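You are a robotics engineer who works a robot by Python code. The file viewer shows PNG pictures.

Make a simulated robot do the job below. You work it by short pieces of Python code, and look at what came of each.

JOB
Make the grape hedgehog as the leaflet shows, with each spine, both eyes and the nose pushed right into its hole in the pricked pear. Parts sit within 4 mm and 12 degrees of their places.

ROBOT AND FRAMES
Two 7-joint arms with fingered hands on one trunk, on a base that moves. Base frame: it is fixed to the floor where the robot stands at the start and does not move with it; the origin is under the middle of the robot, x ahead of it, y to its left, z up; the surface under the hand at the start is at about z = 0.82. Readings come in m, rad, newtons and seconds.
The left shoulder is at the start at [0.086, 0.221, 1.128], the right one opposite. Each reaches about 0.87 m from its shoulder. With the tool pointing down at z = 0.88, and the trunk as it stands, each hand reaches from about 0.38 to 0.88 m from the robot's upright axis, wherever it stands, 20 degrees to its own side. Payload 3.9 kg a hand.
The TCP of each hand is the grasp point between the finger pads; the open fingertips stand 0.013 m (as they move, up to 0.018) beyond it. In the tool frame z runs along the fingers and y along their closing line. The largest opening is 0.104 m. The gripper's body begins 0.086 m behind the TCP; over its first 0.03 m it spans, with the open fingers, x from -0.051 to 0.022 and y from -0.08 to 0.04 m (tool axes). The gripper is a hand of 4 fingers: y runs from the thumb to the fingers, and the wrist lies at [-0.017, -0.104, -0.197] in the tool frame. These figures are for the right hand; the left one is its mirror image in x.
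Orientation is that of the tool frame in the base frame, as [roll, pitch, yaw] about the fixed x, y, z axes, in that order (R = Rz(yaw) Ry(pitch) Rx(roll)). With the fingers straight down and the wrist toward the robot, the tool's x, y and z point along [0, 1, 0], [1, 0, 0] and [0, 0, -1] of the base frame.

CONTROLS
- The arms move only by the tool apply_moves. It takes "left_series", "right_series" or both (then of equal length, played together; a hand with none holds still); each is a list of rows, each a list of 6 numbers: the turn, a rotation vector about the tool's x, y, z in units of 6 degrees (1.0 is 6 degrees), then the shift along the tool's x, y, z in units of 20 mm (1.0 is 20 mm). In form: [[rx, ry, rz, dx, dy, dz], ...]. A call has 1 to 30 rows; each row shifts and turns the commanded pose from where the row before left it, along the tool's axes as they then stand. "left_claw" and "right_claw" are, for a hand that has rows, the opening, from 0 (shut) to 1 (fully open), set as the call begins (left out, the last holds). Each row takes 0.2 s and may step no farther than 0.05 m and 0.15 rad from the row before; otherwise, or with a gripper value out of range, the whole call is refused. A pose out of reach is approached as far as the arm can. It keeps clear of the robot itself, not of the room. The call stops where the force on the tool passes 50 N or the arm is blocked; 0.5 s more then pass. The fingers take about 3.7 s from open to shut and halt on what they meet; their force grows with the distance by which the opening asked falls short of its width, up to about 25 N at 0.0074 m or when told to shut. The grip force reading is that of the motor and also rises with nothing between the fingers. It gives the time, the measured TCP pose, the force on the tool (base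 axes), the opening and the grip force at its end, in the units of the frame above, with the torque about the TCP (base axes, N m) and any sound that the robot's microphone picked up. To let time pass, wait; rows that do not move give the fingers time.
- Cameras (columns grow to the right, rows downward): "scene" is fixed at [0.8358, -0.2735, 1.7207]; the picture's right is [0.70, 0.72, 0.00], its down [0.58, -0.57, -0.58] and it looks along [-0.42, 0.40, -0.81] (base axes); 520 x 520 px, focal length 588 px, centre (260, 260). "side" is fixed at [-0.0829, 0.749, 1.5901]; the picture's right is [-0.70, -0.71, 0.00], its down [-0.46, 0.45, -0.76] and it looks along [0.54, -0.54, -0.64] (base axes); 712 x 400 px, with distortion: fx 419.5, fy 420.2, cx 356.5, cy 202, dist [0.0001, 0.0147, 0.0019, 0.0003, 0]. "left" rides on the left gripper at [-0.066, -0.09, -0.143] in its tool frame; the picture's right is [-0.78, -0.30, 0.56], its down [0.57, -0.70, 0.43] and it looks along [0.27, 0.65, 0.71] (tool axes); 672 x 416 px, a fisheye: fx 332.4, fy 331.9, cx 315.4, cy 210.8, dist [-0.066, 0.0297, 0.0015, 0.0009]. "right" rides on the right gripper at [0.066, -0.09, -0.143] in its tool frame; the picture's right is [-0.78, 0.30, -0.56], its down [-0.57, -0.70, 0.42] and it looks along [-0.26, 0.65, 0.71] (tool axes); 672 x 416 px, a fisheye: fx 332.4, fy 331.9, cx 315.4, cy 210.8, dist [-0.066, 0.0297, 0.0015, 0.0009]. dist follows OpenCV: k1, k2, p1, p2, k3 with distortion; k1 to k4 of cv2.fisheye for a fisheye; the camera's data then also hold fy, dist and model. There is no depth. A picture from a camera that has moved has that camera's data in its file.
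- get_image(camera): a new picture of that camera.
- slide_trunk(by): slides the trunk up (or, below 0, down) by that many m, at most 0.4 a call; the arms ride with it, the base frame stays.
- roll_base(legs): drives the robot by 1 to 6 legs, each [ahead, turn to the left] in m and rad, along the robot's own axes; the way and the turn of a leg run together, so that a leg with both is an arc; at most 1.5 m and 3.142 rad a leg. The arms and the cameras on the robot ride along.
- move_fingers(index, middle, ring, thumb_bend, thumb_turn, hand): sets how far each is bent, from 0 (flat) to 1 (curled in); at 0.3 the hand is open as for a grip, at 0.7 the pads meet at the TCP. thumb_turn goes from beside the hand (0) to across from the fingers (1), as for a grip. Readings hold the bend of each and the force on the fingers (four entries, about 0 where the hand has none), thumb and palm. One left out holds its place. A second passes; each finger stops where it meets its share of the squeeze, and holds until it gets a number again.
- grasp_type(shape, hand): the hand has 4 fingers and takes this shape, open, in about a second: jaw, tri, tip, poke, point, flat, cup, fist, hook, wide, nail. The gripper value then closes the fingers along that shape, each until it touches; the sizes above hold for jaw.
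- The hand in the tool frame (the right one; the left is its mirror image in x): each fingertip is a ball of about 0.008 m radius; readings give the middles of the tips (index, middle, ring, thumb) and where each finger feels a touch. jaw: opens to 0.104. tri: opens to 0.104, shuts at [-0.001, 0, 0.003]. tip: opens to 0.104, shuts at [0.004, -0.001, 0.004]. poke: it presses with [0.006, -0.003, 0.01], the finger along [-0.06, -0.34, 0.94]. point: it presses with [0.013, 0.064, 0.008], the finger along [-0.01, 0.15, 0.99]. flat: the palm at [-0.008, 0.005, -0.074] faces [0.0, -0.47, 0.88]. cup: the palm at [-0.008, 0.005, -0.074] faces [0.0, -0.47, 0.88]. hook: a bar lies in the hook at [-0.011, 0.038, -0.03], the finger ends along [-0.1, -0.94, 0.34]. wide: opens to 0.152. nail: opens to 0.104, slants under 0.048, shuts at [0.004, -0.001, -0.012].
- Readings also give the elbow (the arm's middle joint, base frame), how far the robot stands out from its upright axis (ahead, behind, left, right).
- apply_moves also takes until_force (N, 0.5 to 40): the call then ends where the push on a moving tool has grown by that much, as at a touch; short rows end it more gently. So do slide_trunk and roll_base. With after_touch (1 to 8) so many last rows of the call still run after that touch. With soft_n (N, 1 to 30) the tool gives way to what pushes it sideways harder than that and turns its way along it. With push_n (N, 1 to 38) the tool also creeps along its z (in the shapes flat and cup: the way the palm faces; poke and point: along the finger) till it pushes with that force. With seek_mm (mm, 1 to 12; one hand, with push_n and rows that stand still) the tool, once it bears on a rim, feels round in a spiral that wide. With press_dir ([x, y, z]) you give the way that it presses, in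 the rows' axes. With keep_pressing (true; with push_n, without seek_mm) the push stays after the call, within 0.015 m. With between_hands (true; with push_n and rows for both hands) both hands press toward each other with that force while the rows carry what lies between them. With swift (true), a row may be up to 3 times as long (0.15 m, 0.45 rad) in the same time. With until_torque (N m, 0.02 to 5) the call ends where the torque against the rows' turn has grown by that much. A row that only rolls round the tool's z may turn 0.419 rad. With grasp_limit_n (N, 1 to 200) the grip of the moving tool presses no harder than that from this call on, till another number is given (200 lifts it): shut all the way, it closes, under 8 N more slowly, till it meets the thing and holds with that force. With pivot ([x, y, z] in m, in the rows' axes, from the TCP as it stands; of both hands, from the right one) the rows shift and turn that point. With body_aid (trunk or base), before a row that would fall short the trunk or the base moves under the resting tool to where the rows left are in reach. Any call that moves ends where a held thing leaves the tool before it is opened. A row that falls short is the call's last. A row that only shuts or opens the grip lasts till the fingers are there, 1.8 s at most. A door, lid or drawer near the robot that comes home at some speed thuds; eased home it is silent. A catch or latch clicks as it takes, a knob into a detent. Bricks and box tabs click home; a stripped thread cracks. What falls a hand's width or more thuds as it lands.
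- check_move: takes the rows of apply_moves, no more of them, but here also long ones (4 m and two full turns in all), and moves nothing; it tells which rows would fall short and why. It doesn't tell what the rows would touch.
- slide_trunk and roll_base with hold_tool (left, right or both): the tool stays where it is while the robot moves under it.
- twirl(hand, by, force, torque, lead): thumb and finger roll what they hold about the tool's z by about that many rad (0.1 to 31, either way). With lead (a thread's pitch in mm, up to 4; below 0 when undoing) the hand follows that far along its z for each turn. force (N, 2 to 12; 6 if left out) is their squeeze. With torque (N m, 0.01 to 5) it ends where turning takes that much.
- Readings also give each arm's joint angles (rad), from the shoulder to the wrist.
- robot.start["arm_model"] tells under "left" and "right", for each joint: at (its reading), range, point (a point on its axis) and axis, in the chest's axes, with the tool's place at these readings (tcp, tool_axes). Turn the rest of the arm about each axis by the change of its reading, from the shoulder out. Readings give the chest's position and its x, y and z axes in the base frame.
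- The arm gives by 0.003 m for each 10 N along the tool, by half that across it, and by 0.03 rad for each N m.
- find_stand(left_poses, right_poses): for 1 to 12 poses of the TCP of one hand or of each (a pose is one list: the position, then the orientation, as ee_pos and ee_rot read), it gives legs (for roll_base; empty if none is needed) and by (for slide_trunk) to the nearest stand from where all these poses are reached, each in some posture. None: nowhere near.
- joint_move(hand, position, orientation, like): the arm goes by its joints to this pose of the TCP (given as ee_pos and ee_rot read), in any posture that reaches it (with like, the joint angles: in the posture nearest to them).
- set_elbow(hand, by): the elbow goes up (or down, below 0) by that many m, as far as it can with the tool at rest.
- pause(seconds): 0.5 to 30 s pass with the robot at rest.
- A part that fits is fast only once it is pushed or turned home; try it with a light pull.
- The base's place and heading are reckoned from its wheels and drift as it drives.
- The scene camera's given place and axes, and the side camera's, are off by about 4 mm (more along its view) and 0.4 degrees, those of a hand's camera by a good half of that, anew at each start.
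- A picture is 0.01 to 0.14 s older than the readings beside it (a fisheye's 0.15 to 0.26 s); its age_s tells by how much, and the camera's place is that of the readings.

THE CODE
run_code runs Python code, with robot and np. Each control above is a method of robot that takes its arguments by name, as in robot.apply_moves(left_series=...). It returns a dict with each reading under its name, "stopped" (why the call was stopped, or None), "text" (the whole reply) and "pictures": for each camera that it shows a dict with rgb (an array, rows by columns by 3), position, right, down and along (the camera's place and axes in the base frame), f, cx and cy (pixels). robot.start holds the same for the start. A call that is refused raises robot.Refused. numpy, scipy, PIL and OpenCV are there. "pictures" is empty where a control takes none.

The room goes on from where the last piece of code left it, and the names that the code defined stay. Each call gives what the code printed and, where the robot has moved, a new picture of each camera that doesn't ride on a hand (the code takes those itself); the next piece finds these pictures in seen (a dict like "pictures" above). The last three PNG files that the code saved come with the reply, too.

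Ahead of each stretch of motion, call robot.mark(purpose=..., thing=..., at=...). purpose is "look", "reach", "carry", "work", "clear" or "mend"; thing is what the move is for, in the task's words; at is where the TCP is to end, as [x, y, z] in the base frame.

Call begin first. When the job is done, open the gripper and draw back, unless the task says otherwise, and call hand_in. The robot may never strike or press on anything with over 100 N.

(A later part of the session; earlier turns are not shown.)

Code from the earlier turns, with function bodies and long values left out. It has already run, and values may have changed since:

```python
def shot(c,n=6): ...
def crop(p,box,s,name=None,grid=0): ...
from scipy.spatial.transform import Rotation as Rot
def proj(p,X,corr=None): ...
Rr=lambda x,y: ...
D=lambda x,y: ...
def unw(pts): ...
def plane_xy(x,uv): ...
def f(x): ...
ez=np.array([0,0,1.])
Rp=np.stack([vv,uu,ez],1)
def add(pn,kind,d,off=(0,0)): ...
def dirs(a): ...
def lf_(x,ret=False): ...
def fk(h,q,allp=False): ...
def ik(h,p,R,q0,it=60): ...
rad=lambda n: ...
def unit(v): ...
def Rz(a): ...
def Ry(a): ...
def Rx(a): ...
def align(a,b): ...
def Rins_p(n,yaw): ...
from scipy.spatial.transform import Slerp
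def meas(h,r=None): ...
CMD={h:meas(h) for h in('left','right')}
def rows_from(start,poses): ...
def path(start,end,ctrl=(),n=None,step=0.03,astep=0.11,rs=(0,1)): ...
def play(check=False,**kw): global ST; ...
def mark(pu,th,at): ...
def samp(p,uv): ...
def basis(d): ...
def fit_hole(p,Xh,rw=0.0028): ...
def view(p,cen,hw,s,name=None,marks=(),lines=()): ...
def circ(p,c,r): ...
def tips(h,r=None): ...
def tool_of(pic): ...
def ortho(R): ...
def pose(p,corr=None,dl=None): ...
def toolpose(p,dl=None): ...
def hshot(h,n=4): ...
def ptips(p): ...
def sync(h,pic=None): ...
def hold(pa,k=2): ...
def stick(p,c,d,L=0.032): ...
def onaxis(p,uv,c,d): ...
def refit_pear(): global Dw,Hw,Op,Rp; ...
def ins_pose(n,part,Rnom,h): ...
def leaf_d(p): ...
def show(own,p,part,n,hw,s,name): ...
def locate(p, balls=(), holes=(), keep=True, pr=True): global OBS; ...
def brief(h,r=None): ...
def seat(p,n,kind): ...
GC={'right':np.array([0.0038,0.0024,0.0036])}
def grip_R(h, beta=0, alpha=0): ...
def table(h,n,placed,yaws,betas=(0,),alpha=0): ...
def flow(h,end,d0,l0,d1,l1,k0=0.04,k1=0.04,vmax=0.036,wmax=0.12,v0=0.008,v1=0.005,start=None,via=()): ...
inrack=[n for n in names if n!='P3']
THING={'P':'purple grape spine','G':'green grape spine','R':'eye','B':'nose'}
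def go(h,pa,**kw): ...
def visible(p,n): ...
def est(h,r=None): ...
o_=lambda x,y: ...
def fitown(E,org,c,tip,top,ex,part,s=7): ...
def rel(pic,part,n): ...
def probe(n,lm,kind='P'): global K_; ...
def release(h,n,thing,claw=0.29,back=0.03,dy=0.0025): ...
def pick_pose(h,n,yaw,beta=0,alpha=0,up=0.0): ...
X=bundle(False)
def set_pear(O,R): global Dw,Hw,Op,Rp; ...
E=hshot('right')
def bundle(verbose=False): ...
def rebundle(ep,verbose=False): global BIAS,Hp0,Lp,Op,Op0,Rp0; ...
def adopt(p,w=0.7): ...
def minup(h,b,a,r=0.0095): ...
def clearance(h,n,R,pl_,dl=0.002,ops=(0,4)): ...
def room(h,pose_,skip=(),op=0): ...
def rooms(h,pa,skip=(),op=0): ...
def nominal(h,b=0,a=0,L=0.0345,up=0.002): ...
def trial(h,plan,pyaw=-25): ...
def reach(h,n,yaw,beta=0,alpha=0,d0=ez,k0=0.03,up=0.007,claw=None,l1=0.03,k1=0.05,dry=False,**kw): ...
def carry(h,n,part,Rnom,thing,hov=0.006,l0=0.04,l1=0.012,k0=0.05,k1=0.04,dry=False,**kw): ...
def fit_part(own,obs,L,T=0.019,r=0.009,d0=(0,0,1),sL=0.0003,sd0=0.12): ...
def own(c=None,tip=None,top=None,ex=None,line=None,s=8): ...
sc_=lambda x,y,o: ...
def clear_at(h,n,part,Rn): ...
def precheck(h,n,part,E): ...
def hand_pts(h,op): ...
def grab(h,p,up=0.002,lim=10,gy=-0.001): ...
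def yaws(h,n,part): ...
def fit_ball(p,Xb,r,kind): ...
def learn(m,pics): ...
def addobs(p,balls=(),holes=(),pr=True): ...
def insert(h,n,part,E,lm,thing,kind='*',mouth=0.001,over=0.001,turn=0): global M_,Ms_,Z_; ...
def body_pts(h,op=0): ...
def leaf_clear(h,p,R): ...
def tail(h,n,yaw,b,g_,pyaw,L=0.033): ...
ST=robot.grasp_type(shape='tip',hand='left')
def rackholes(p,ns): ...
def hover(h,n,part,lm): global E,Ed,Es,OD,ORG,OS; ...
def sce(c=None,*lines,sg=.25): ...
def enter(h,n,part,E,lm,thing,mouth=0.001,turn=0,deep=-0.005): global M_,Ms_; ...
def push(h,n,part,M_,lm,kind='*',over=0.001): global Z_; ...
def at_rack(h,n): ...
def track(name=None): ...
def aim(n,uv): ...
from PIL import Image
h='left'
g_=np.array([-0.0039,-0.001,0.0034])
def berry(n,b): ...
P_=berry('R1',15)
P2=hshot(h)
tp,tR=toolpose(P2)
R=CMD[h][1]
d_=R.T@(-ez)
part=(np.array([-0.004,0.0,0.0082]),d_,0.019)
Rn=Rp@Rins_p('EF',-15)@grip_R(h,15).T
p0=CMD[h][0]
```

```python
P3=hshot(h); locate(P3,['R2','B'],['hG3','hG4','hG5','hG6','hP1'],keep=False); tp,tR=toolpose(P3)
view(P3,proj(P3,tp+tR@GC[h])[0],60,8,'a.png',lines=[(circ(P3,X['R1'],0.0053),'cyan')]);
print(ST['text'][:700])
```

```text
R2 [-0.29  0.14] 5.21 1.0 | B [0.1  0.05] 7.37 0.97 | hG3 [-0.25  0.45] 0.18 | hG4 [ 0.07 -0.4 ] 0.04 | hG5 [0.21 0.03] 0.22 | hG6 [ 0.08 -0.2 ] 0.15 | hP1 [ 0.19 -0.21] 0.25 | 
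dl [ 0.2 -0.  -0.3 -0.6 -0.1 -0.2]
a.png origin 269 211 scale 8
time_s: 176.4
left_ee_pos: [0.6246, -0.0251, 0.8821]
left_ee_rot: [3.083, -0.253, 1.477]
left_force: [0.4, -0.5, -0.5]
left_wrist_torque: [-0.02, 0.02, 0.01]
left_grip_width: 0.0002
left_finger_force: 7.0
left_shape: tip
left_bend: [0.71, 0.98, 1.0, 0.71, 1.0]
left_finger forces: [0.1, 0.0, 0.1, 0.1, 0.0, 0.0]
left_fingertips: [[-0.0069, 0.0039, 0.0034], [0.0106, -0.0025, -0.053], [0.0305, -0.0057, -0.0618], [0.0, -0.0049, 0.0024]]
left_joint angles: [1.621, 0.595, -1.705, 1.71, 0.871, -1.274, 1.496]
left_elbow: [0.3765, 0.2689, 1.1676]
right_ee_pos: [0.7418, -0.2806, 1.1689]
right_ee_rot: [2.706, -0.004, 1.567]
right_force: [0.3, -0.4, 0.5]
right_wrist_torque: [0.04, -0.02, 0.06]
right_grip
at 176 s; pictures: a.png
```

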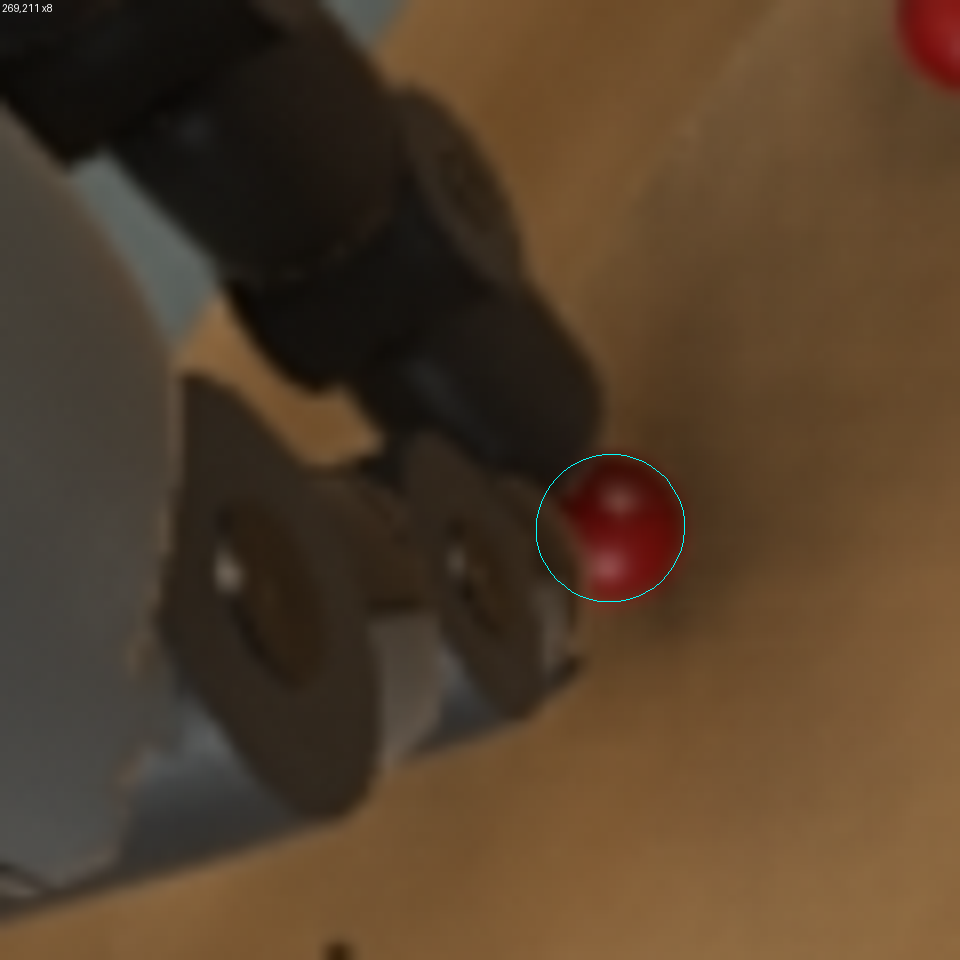

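```python
mark('mend',THING['R'],X['R1']-ez*0.009)
ST=robot.grasp_type(shape='nail',hand='left'); brief(h); print(ST['text'][:520])
```

```text
left t 177.3 stop None pos [ 0.6234 -0.026   0.8817] err(tool) mm [0.5 0.3 0.7] rot [ 0.1 -0.1  0.1] Ftool [0.1 0.5 0.6] w 0.0938 gf 0.0 [0.1, 0.0, 0.1, 0.1, 0.1, 0.0] tips [-0.0112, 0.0527, 0.0051] [0.0007, -0.0573, 0.0032]
time_s: 177.3
left_ee_pos: [0.6246, -0.0253, 0.882]
left_ee_rot: [3.082, -0.252, 1.474]
left_force: [0.6, 0.2, -0.5]
left_wrist_torque: [0.02, 0.04, 0.0]
left_grip_width: 0.0938
left_finger_force: 0.0
left_shape: nail
left_bend: [0.34, 0.93, 0.96, 0.34, 0.98]
left_finger forces: [0.1, 0.0, 0.1, 0.1, 0.1, 0.0]
left_fingertips: [[-0.0112, 0.0527, 0.0051], [0.0113, -0.0035, -0.0456], [0.0299, -0.0069, -0.0556], [0.0007, -0.0573, 0.0032]]
left_joint angles: [1.621, 0.593, -1.705, 1.71, 0.871, -1.274, 1.496]
left_elbow:
at 177 s; pictures: scene, side
```

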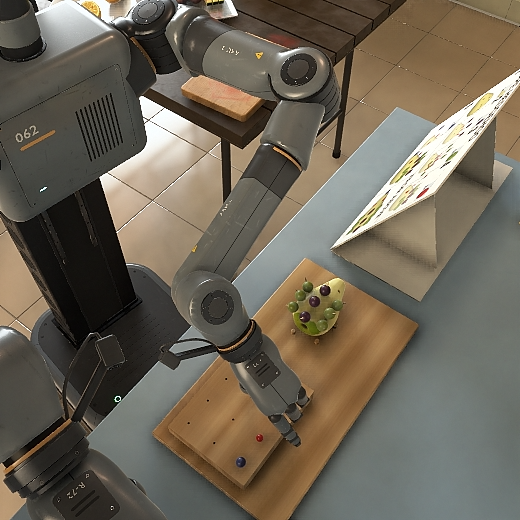

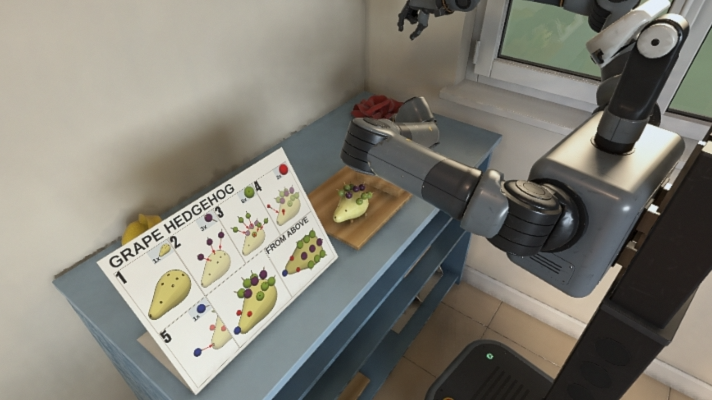

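```python
GCtip=GC['left'].copy(); GC['left']=np.array([-0.004,-0.001,-0.012])
sync(h); p0,R0_=CMD[h]; pe,Re=pick_pose(h,'R1',-30,8,0,0.021); sl=Slerp([0,1],Rot.from_matrix([R0_,Re]))
g0=p0+R0_@GC[h]; g1=pe+Re@GC[h]; print(g0,g1)
pa=[]
for u in np.arange(1,13)/12:
    R=sl(u).as_matrix(); g=g0+(g1-g0)*[u,u,max(0,(u-0.6)/0.4)]; pa.append((g-R@GC[h],R))
go(h,hold(pa,2),left_claw=0.2,until_force=3)
P_=berry('R1',8); tp,tR=toolpose(P_); ft=np.array(ST['left_fingertips']); print(ft,ST['left_bend'])
view(P_,proj(P_,tp+tR@GC['left'])[0],80,6,'a.png',lines=[(circ(P_,tp+tR@ft[i],.0065),'cyan') for i in (0,3)])
S_=shot('scene',4); view(S_,proj(S_,X['R1'])[0],45,10,'b.png');
```

```text
[ 0.621  -0.0326  0.8923] [ 0.6225 -0.0285  0.8865]
left t 180.4 stop None pos [ 0.625  -0.0226  0.8768] err(tool) mm [ 0.7  0.4 -1.5] rot [-0.1  0.1 -0.3] Ftool [0.  0.  0.2] w 0.0206 gf 0.0 [0.1, 0.0, 0.0, 0.0, 0.0, 0.0] tips [-0.0089, 0.0165, -0.0123] [-0.0007, -0.0193, -0.0129]
R1 [-0.1  -0.11] 5.18 1.0 | R2 [-0.06  0.04] 5.17 1.0 | B [0.25 0.09] 7.38 1.0 | hG3 [-0.46  0.72] 0.03 | hG4 [-0.09 -0.02] 0.05 | hG5 [ 0.03 -0.08] 0.15 | hG6 [-0.07 -0.22] 0.2 | hP1 [ 0.07 -0.11] 0.22 | hP2 [ 0.49 -0.54] 0.1 | 
dl [-0.1 -0.1  1.2 -0.6  0.4 -0.9]
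part in tool - GC (mm) [-3.8 -0.5 21.3]
a.png origin 224 175 scale 5
berry - mid, part frame [ 0.2  0.7 22.1] tips over rack [27.2, 27.5] cmd-act [ 0.2 -0.9 -0.7] [1.0, 0.1, 0.2] [0.6259, -0.0222, 0.8771]
[[-0.0089  0.0165 -0.0123]
 [ 0.0113 -0.0035 -0.0456]
 [ 0.0302 -0.0069 -0.0534]
 [-0.0007 -0.0193 -0.0129]] [0.72, 0.93, 0.95, 0.5, 1.0]
a.png origin 234 185 scale 6
b.png origin 232 369 scale 10
at 180 s; pictures: scene, side, a.png, b.png
```

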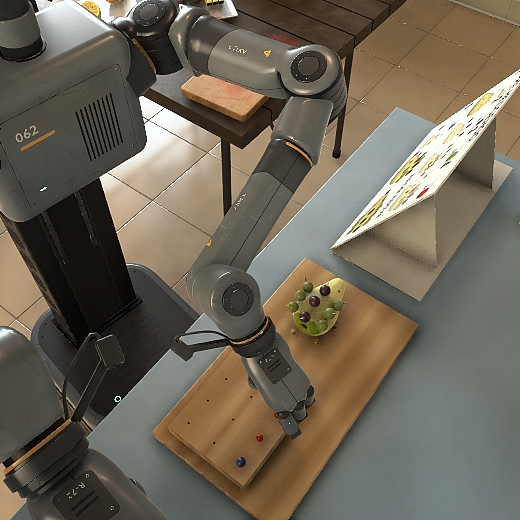

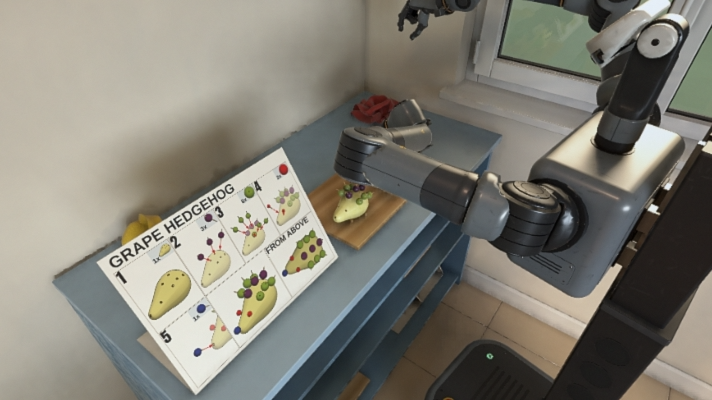

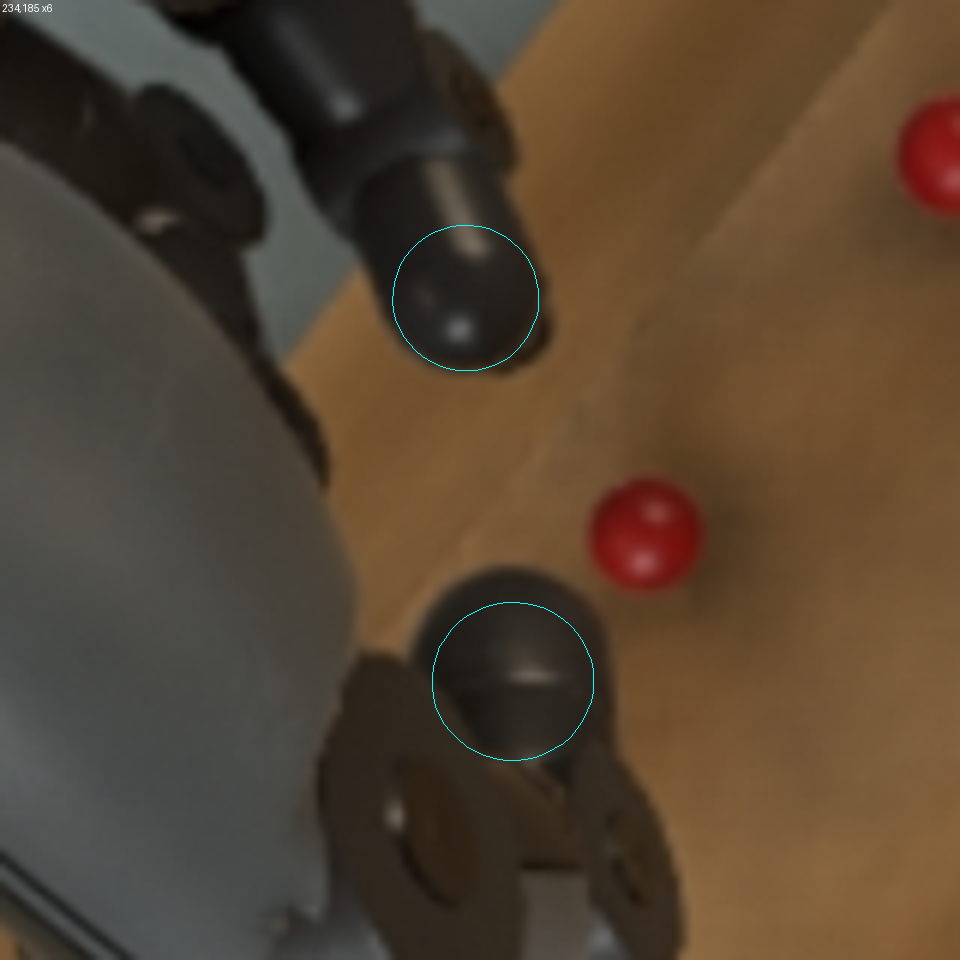

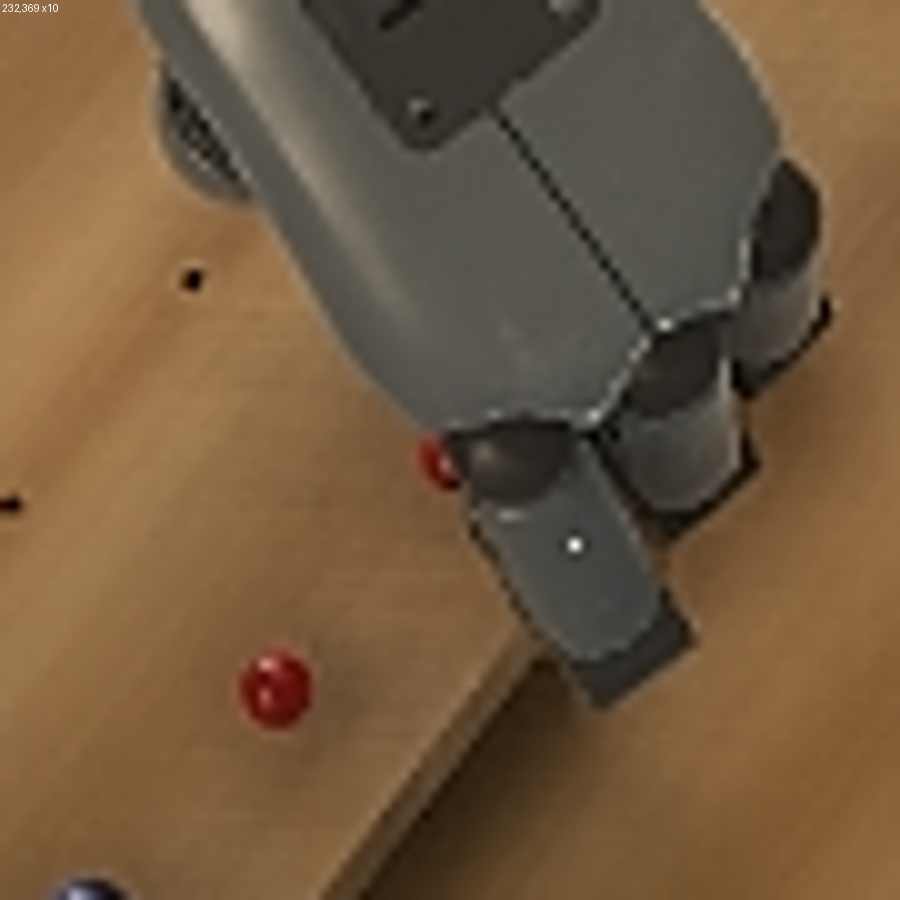

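```python
sync(h,P_); R=CMD[h][1]; g_=np.array([-0.0042,-0.0012,-0.0125])
play(left=hold([(P_['Xe']+ez*u-R@g_,R) for u in (0.017,0.012,0.008,0.0055,0.0035,0.002)],2),until_force=1.8)
P_=berry('R1',8)
```

```text
left t 182.4 stop stopped in row 7 (left hand): the force on the tool changed by as much as was asked; the commanded pose now lies on the row's line, as far along as the tool got pos [ 0.6259 -0.0242  0.8571] err(tool) mm [-1.   1.2 -1.4] rot [0.1 0.  0. ] Ftool [-0.6 -0.4  0.2] w 0.0208 gf 0.1 [0.0, 0.1, 0.0, 0.0, 0.0, 0.1] tips [-0.0089, 0.0165, -0.0123] [-0.0007, -0.0193, -0.0129]
   ["stopped in row 7 (left hand): the force on the tool changed by as much as was asked; the commanded pose now lies on the row's line, as far along as the tool got"]
R1 [-0.05 -0.08] 5.11 0.99 | R2 [-0.16  0.11] 5.19 1.0 | B [0.27 0.14] 7.32 1.0 | hG3 [-0.52  0.81] 0.04 | hG4 [-0.13 -0.15] 0.04 | hG5 [ 0.16 -0.12] 0.2 | hG6 [-0.02  0.01] 0.3 | hP1 [ 0.1  -0.34] 0.15 | hP2 [ 0.45 -0.69] 0.08 | 
dl [ 0.  -0.2  0.7 -0.3  0.3 -0.3]
part in tool - GC (mm) [ 0.3 -1.2  2.6]
a.png origin 224 175 scale 5
berry - mid, part frame [ 1.3 -1.1  3. ] tips over rack [8.1, 8.4] cmd-act [-0.8  1.  -1. ] [-0.4, -0.5, -0.3] [0.6266, -0.0239, 0.8571]
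at 182 s; pictures: scene, side, a.png
```

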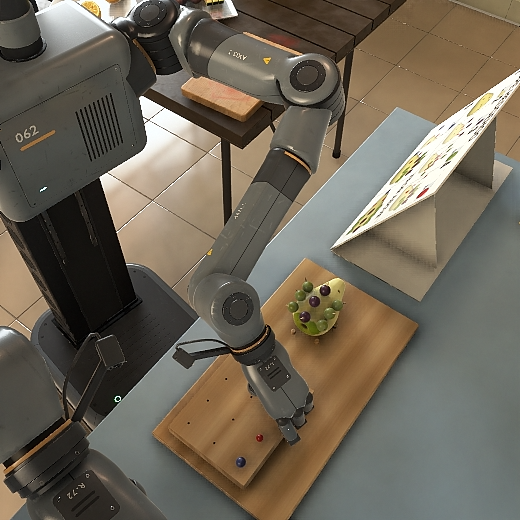

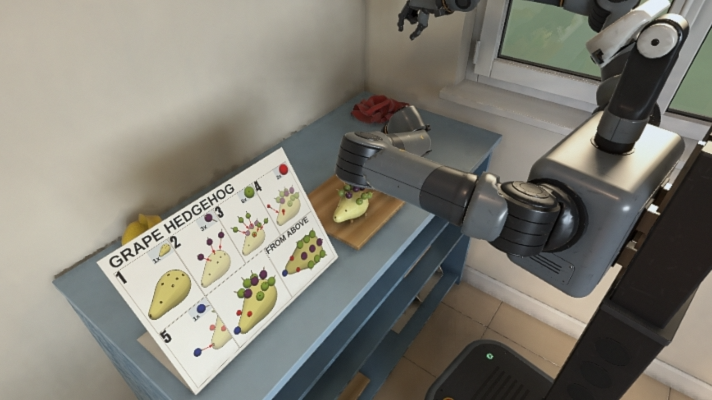

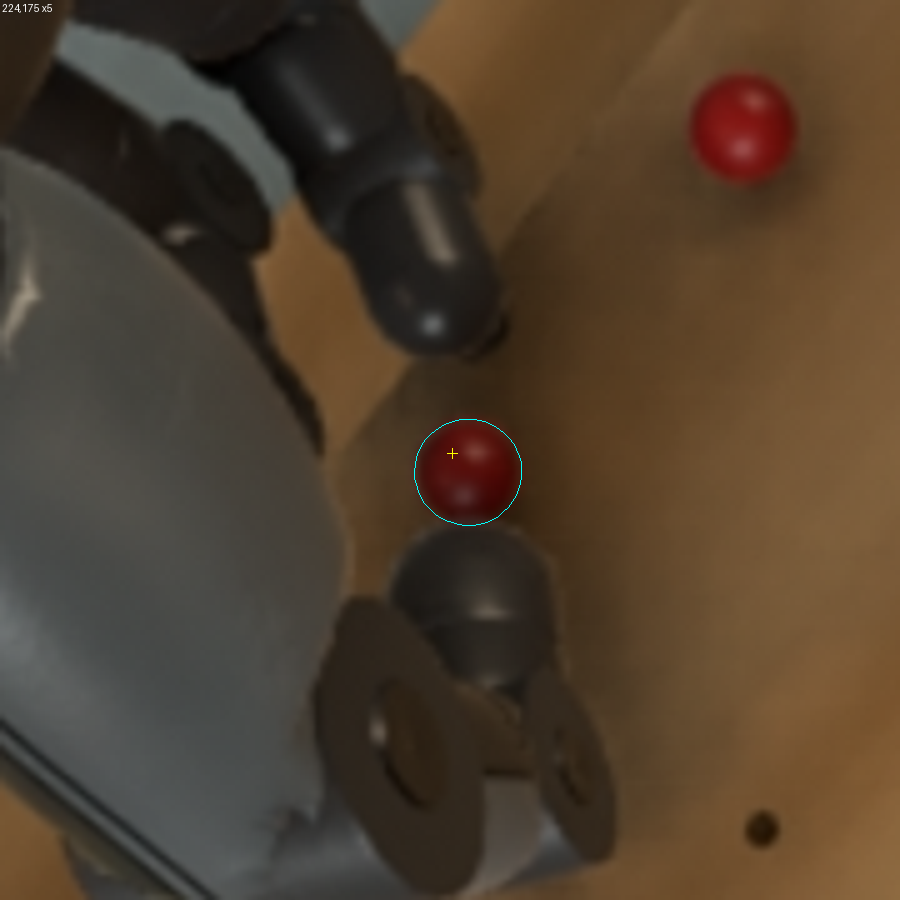

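```python
sync(h,P_); R=CMD[h][1]; t=P_['Xe']+ez*0.0024-R@np.array([-0.004,-0.0005,-0.0125])
play(left=[(t,R)]*2,left_claw=0,grasp_limit_n=6)
print(ST['text'][:560])
P2=hshot(h); tp,tR=toolpose(P2)
view(P2,proj(P2,tp+tR@GC[h])[0],50,9,'a.png');
```

```text
left t 183.3 stop None pos [ 0.6245 -0.0238  0.8574] err(tool) mm [-0.6  0.6 -1.4] rot [ 0.  -0.   0.1] Ftool [ 0.   0.4 -2. ] w 0.0052 gf 5.8 [2.5, 0.0, 0.0, 0.0, 1.8, 0.0] tips [-0.0081, 0.0082, -0.0111] [-0.0006, -0.0141, -0.0132]
   ['left_touch: [[-0.0061, 0.0021, -0.0088], -, -, [-0.0016, -0.0068, -0.0094]]']
time_s: 183.3
left_ee_pos: [0.625, -0.0238, 0.8578]
left_ee_rot: [3.104, -0.137, 1.469]
left_force: [0.3, -0.3, 2.0]
left_wrist_torque: [0.02, 0.01, -0.03]
left_grip_width: 0.0052
left_finger_force: 5.8
left_shape: nail
left_bend: [0.75, 0.93, 0.95, 0.5, 1.0]
left_finger forces: [2.5, 0.0, 0.0, 0.0, 1.8, 0.0]
left_fingertips: [[-0.0081, 0.0082, -0.0111], [0.0113, -0.0035, -0.0456], [0.0302, -0.0069, -0.0534], [-0.0006, -0.0141, -0.0132]]
left_touch: [[-0.0061, 0.0021, -0.0088], -, -, [-0.0016, -0.0068, -0.0094]]
left_joint angles: [1.538, 0.639, -1.684, 
a.png origin 264 215 scale 9
at 183 s; pictures: scene, side, a.png
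```

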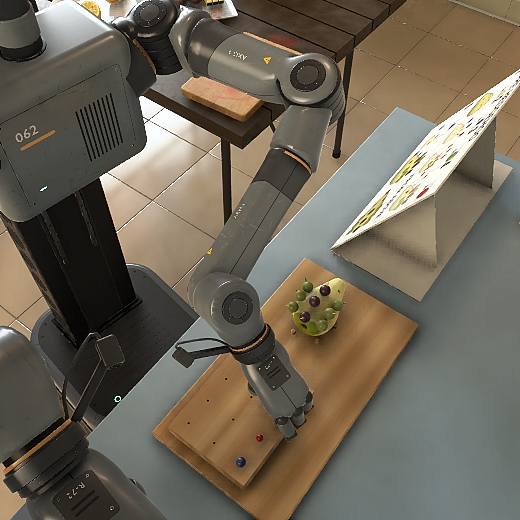

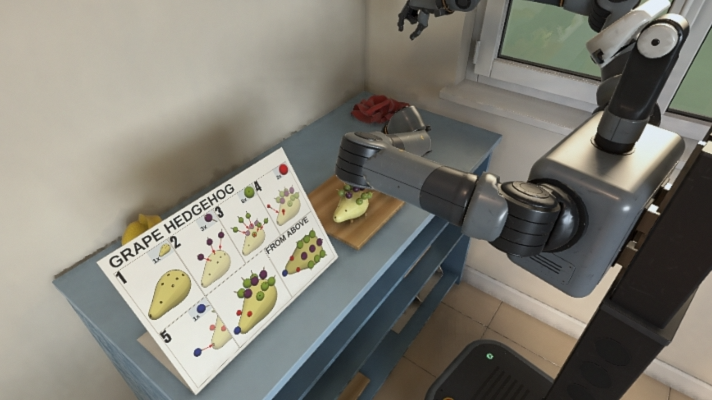

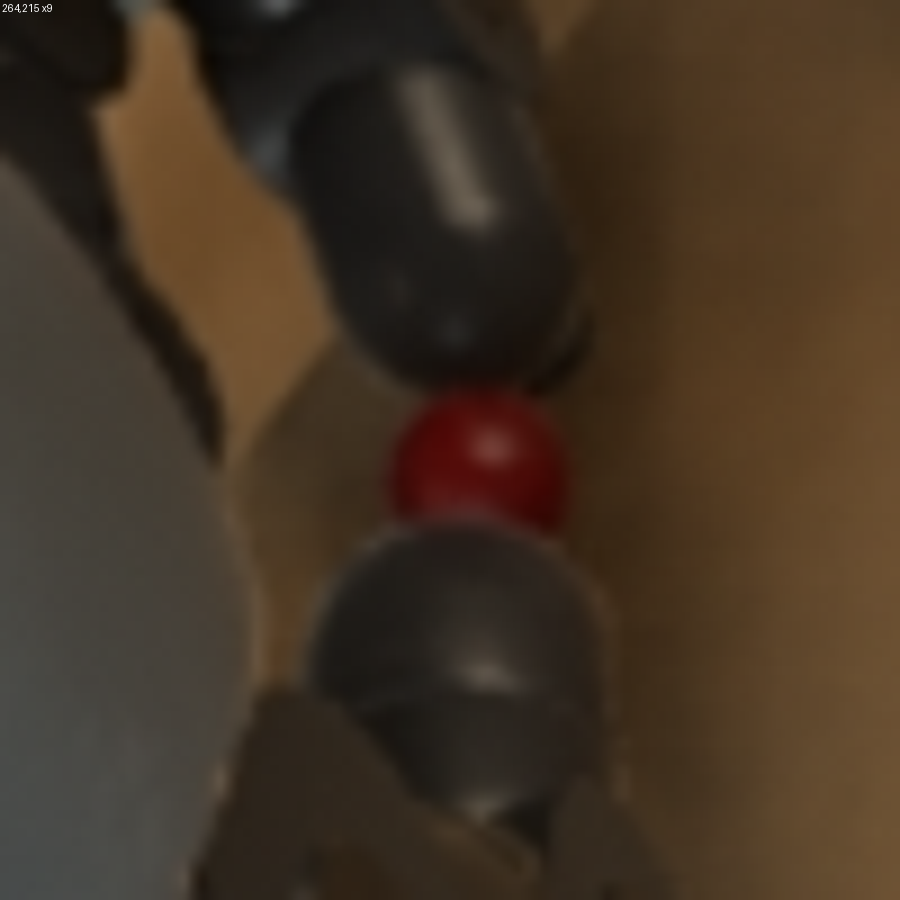

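```python
sync(h); R=CMD[h][1]; d_=R.T@(-ez); part=(np.array([-0.004,-0.0023,-0.0085]),d_,0.019)
Rn=Rp@Rins_p('EF',0)@grip_R(h,8).T
mark('carry',THING['R'],ins_pose('EF',part,Rn,0.006)[0])
p0=CMD[h][0]; play(left=hold([(p0+ez*z,R) for z in (0.003,0.008)],1))
P3=hshot(h); tp,tR=toolpose(P3)
view(P3,proj(P3,tp+tR@GC[h])[0],50,9,'a.png',lines=[(circ(P3,tp+tR@part[0],0.0053),'cyan')],marks=[(proj(P3,tp+tR@(part[0]+d_*.012))[0],'yellow')]);
```

```text
left t 184.2 stop None pos [ 0.624  -0.0231  0.8637] err(tool) mm [ 0.4 -0.7  1.8] rot [ 0.  0. -0.] Ftool [ 0.  -0.4  0.1] w 0.0046 gf 2.4 [2.4, 0.1, 0.0, 0.1, 2.5, 0.0] tips [-0.0078, 0.0066, -0.0118] [-0.0006, -0.0141, -0.0132]
   ['left_touch: [[-0.0052, 0.0023, -0.0091], -, -, [-0.0014, -0.0072, -0.0094]]']
a.png origin 264 215 scale 9
at 184 s; pictures: scene, side, a.png
```

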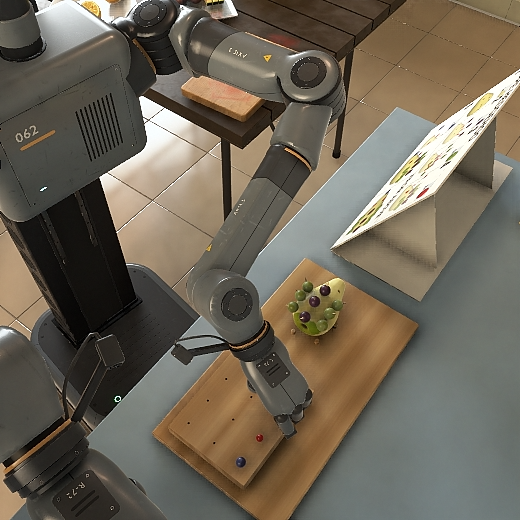

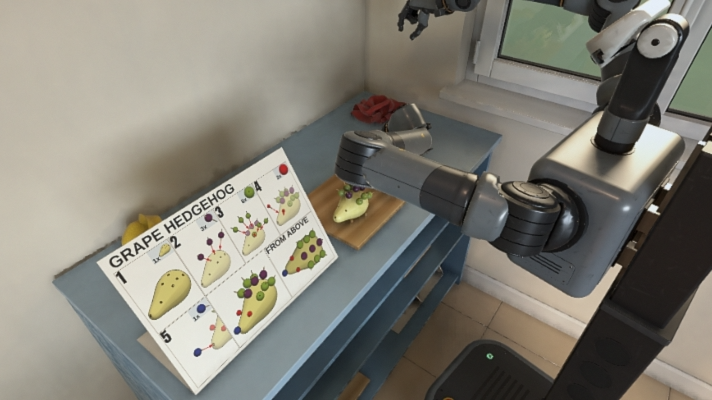

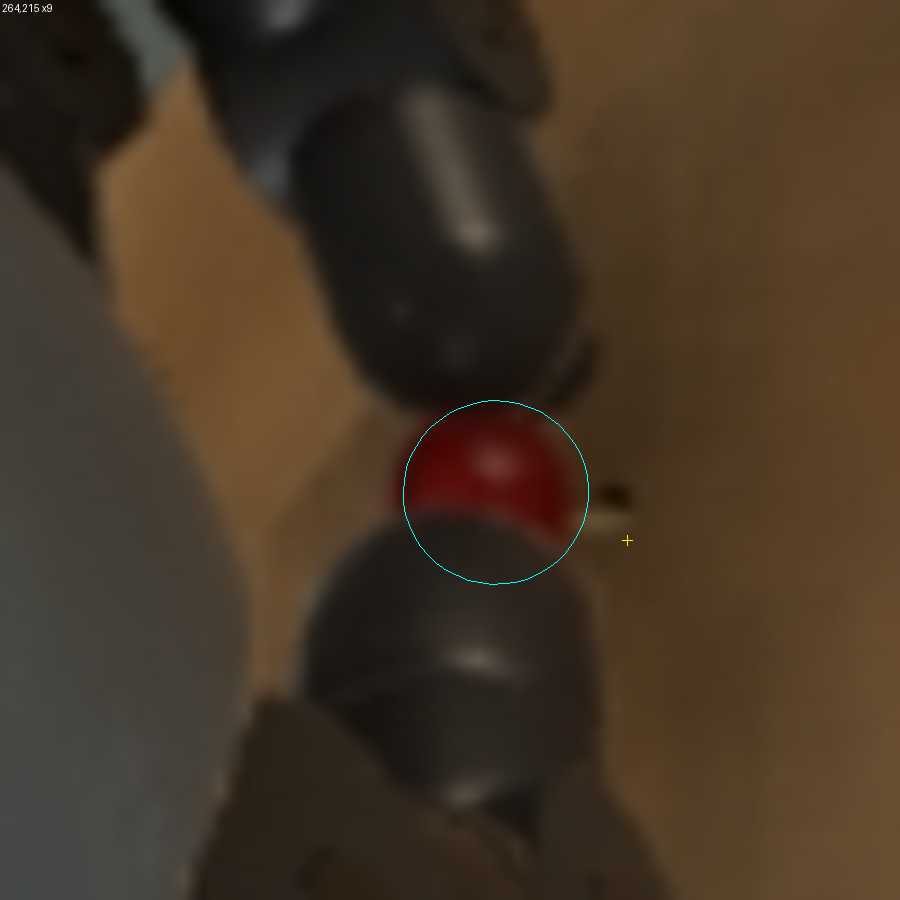

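```python
hand_pts_tip=hand_pts
def hand_pts(h,op):
    if h=='right': return hand_pts_tip(h,op)
    A=np.array([7.8+op*.12,7+op,-11.8]); B=np.array([0.6,-13.5-op,-13.]); o=[]
    for s_ in (0,8,16,26,38,48): o+=[(*(A+s_*np.array([0.12,0.82,-0.56])),7 if s_<10 else 10)]
    for s_ in (0,8,16,28): o+=[(*(B+s_*np.array([0,-0.88,-0.47])),8 if s_<10 else 12)]
    o+=[(0,-42,-42,14),(0,-45,-60,16)]
    for xx in(-3.6,0,3.6): o+=[(*(B+[xx,4,7]),1),(*(A+[xx,-4,6.5]),1)]
    o+=[(-11,-3,-44,8),(-11,12,-32,9),(-11,28,-32,10),(-33,10,-38,9),(-33,26,-36,10)]
    o=np.array(o)/1000; o[:,0]*=-1
    return o
inrack.remove('R1')
part=(np.array([-0.0033,-0.0024,-0.0087]),d_,0.019)
for yaw in (-15,-8,0,8):
    Rn=Rp@Rins_p('EF',yaw)@grip_R(h,8).T; ps=[ins_pose('EF',part,Rn,z) for z in (0.015,0.005,-0.005,-0.0135)]
    print(yaw,rooms(h,ps,op=4),play(left=ps,check=True).split('\n')[0])
sync(h); Rn=Rp@Rins_p('EF',-8)@grip_R(h,8).T
pa=carry(h,'EF',part,Rn,THING['R'],hov=0.008,l0=0.024,l1=0.012,k0=0.03,k1=0.04,via=[[0.64,0.12,0.95]],dry=True); print(play(left=pa,check=True).split('\n')[0])
tp,tR=toolpose(P3); view(P3,[336,230],186,2.5,'a.png',lines=[(circ(P3,tp+tR@o[:3],o[3]),'cyan') for o in hand_pts(h,0)]);
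```

```text
-15 {'board': 31.0, 'rack': 148.2, 'parts': 255.9, 'spines': 14.9, 'leaf': 7.0} every row is in reach
-8 {'board': 28.8, 'rack': 154.2, 'parts': 252.5, 'spines': 11.5, 'leaf': 18.1} every row is in reach
0 {'board': 26.9, 'rack': 159.0, 'parts': 239.2, 'spines': 6.1, 'leaf': 30.3} every row is in reach
8 {'board': 25.7, 'rack': 158.2, 'parts': 227.0, 'spines': 0.5, 'leaf': 40.0} every row is in reach
16 tip z [0.86, 0.871, 0.885, 0.895, 0.903, 0.909, 0.913, 0.916, 0.917, 0.916, 0.913, 0.909, 0.902, 0.894, 0.887, 0.882] pear [47, 42, 40, 41, 40, 35, 29, 25] tip-spines 9.8 {'board': 47.7, 'rack': 24.8, 'parts': 35.9, 'spines': 19.9, 'leaf': 18.2}
every row is in reach
a.png origin 150 44 scale 2.5
at 184 s; pictures: scene, side, a.png
```

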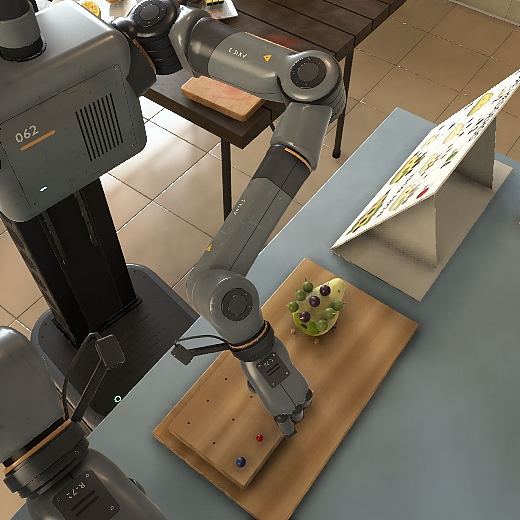

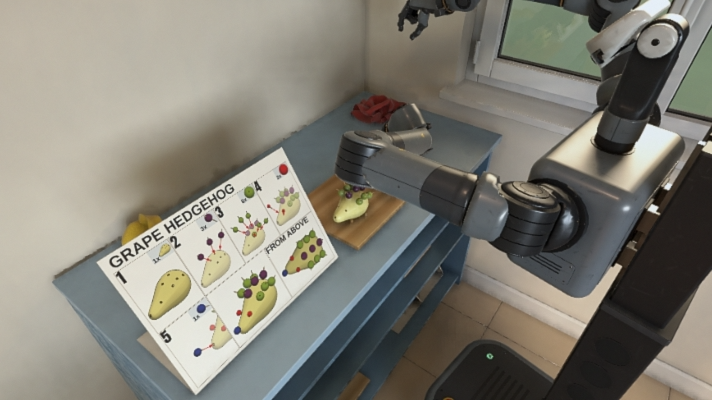

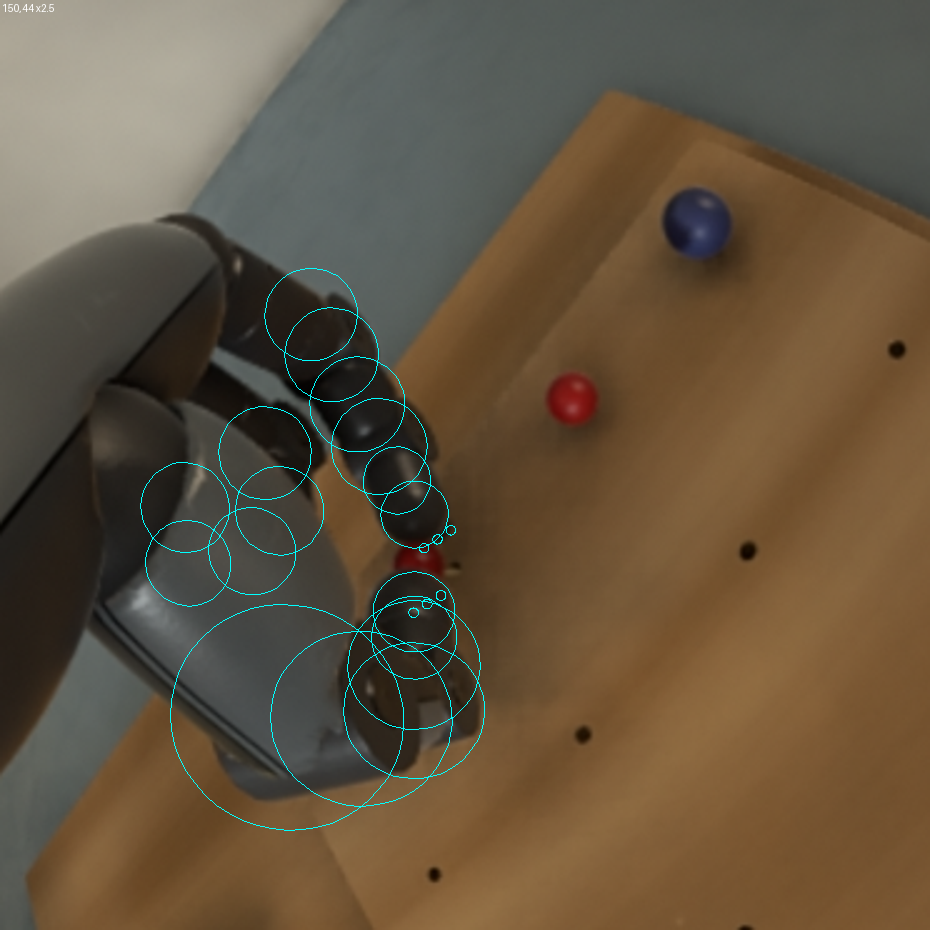

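```python
sync(h); Rn=Rp@Rins_p('EF',-6)@grip_R(h,8).T
carry(h,'EF',part,Rn,THING['R'],hov=0.008,l0=0.022,l1=0.012,k0=0.03,k1=0.04,via=[[0.64,0.15,0.965]])
lm=['EN','cM1','cM2','cF1','cF2','cF3','cM3']
hover(h,'EF',part,['cM1','cM2','cF1','cF2','cF3','cM3'])
Image.fromarray(E['rgb']).resize((1344,832),Image.LANCZOS).save('c.png')
```

```text
16 tip z [0.86, 0.871, 0.885, 0.895, 0.903, 0.911, 0.917, 0.921, 0.922, 0.921, 0.917, 0.912, 0.903, 0.894, 0.887, 0.882] pear [52, 47, 46, 45, 42, 36, 29, 25] tip-spines 14.5 {'board': 47.2, 'rack': 25.1, 'parts': 36.0, 'spines': 19.0, 'leaf': 21.4}
left t 187.9 stop None pos [0.5553 0.2093 0.8888] err(tool) mm [ 0.5 -0.1 -0.3] rot [-0.1 -0.1  0.2] Ftool [-0.2 -0.1  0.2] w 0.0037 gf 6.2 [5.0, 0.0, 0.0, 0.0, 4.8, 0.0] tips [-0.0078, 0.0066, -0.0118] [0.0002, -0.0132, -0.0138]
   ['left_touch: [[-0.0046, 0.0021, -0.0086], -, -, [-0.0011, -0.0067, -0.0103]]']
cM1 [-0.03  0.44] 9.23 0.83 | cM2 [0.19 0.36] 9.25 1.0 | cF1 [ 0.5  -2.13] 9.56 0.67 | cF2 [-0.07 -0.04] 9.43 0.8 | cF3 [-0.89  0.35] 9.23 0.76 | cM3 [0.03 0.01] 9.18 0.92 | 
dl [-0.  -0.   0.  -0.1 -0.2  0.1]
tip height mm 8.3 lateral(tool) [ 0.3 -0.3  0. ] angle 0.2
a.png origin 266 210 scale 8
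b.png origin 320 263 scale 16
at 188 s; pictures: scene, side, a.png, b.png, c.png
```

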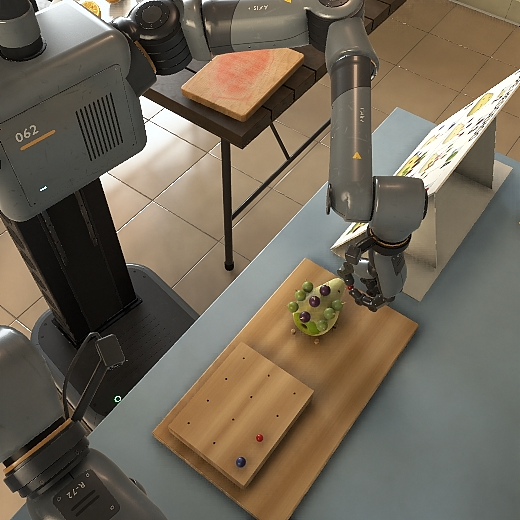

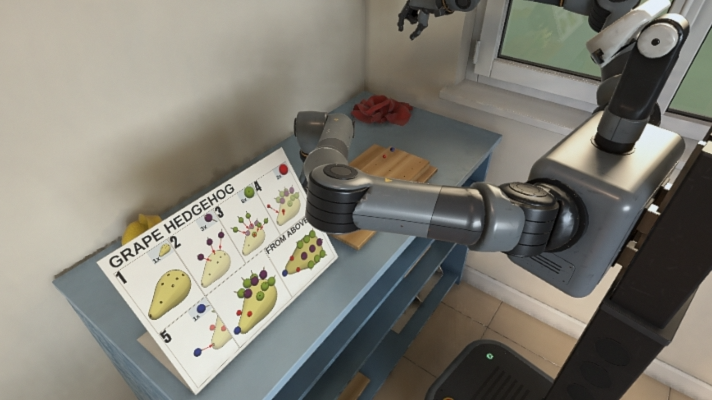

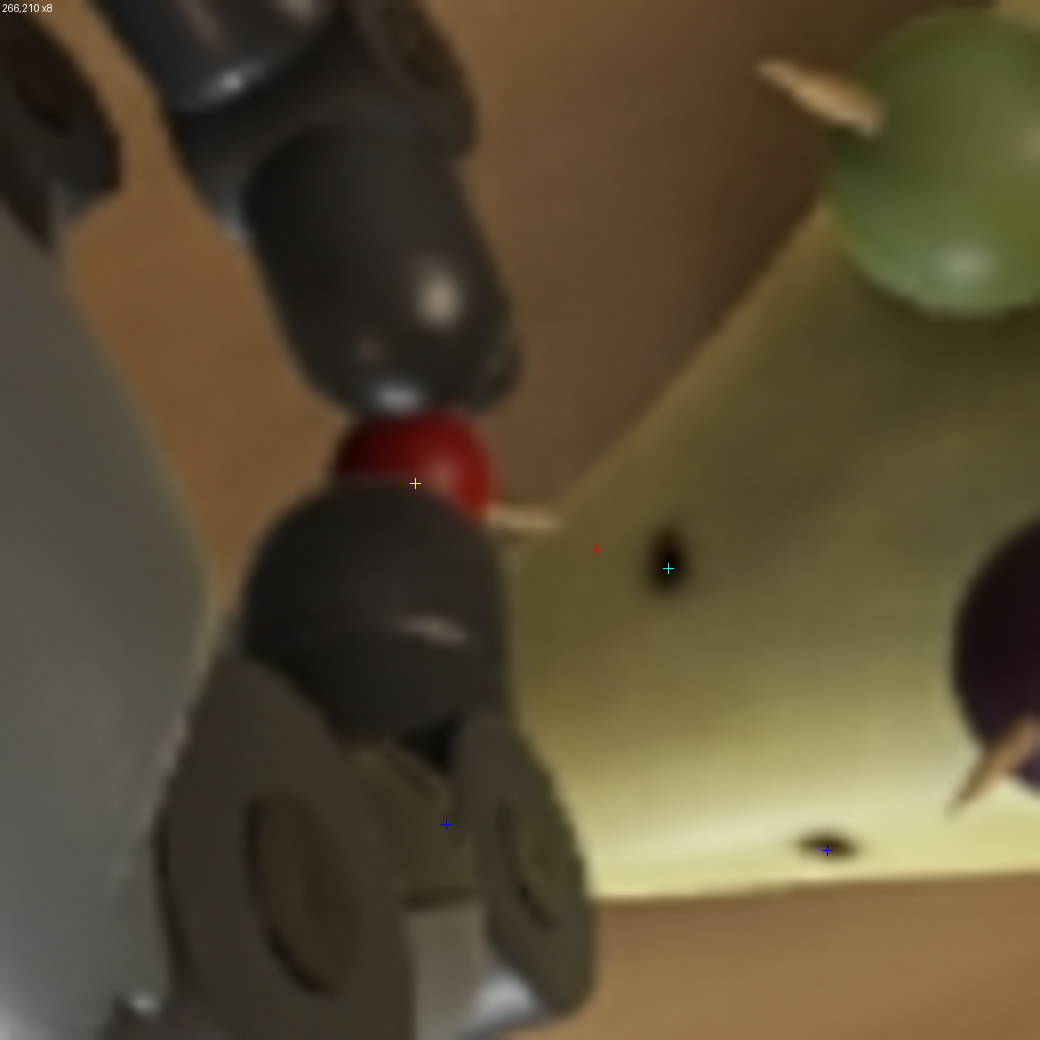

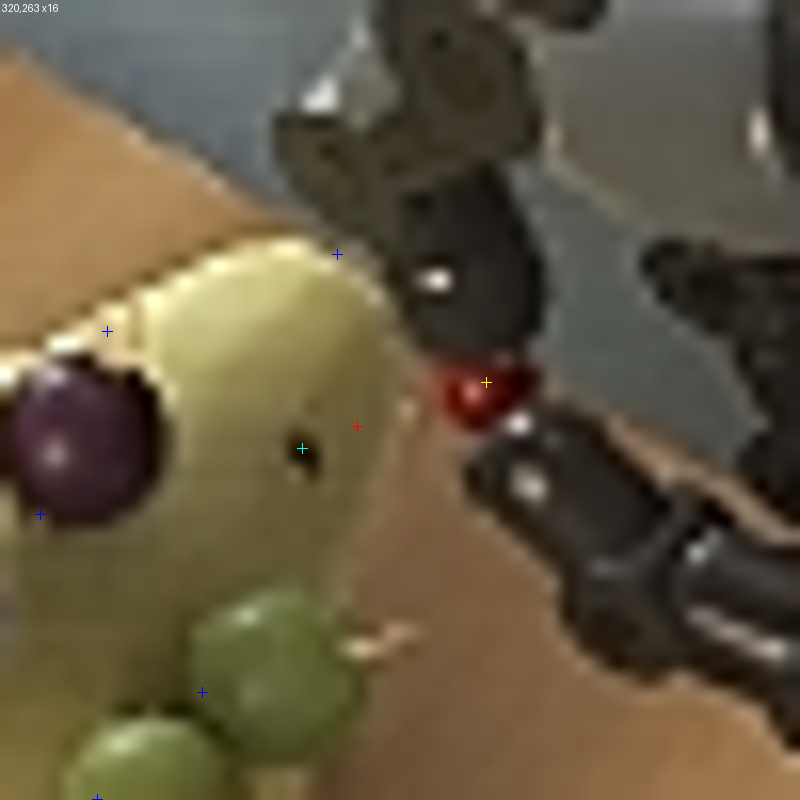

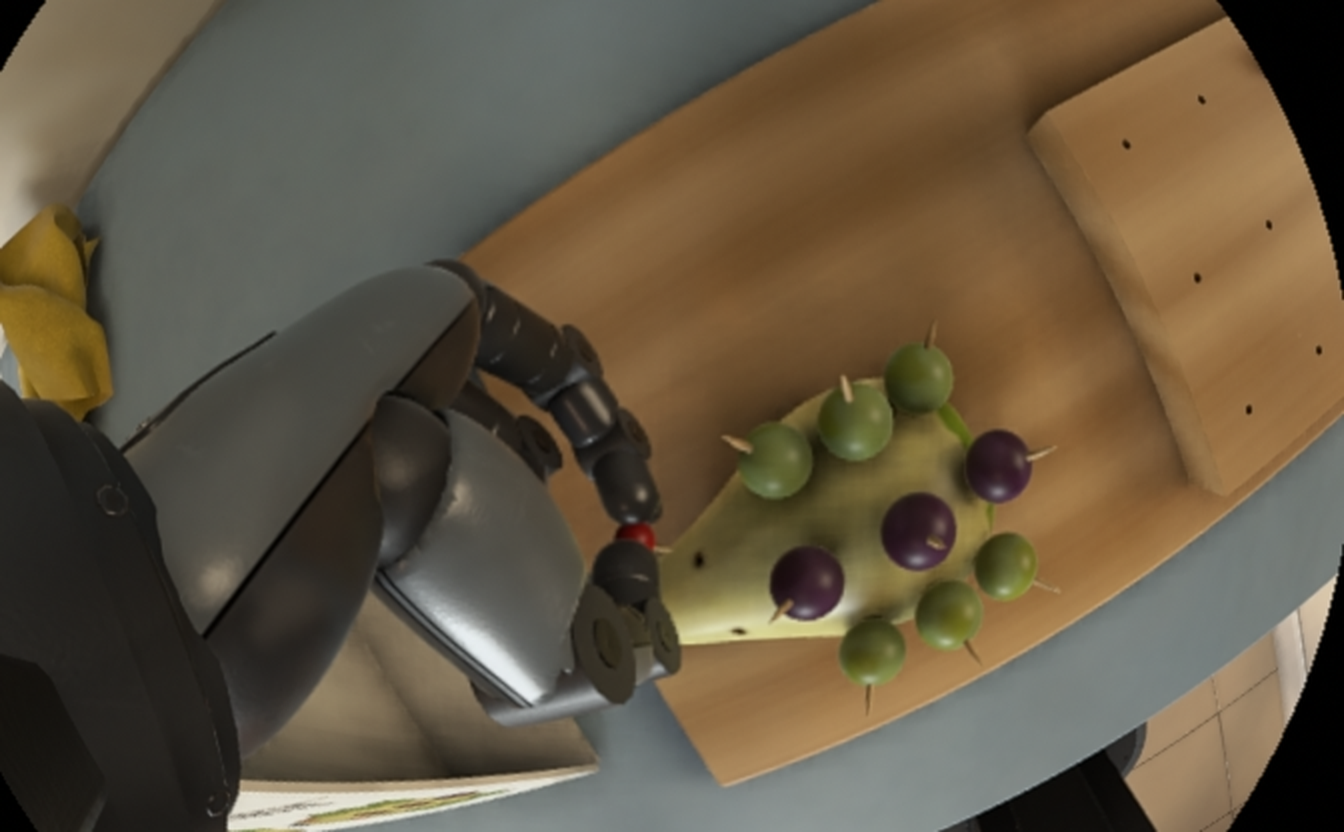

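```python
Es=shot('scene',12)
im=crop(Es,(OS[0]+15,OS[1]+12,OS[0]+40,OS[1]+37),32); a=np.array(im).astype(float); a=np.clip((a-60)*2,0,255); Image.fromarray(np.uint8(a)).save('b.png')
E2=shot('left',10); im=crop(E2,(ORG[0]+35,ORG[1]+40,ORG[0]+95,ORG[1]+85),16); a=np.array(im).astype(float); a=np.clip(a*1.8,0,255); Image.fromarray(np.uint8(a)).save('a.png')
```

```text
at 188 s; pictures: b.png, a.png
```

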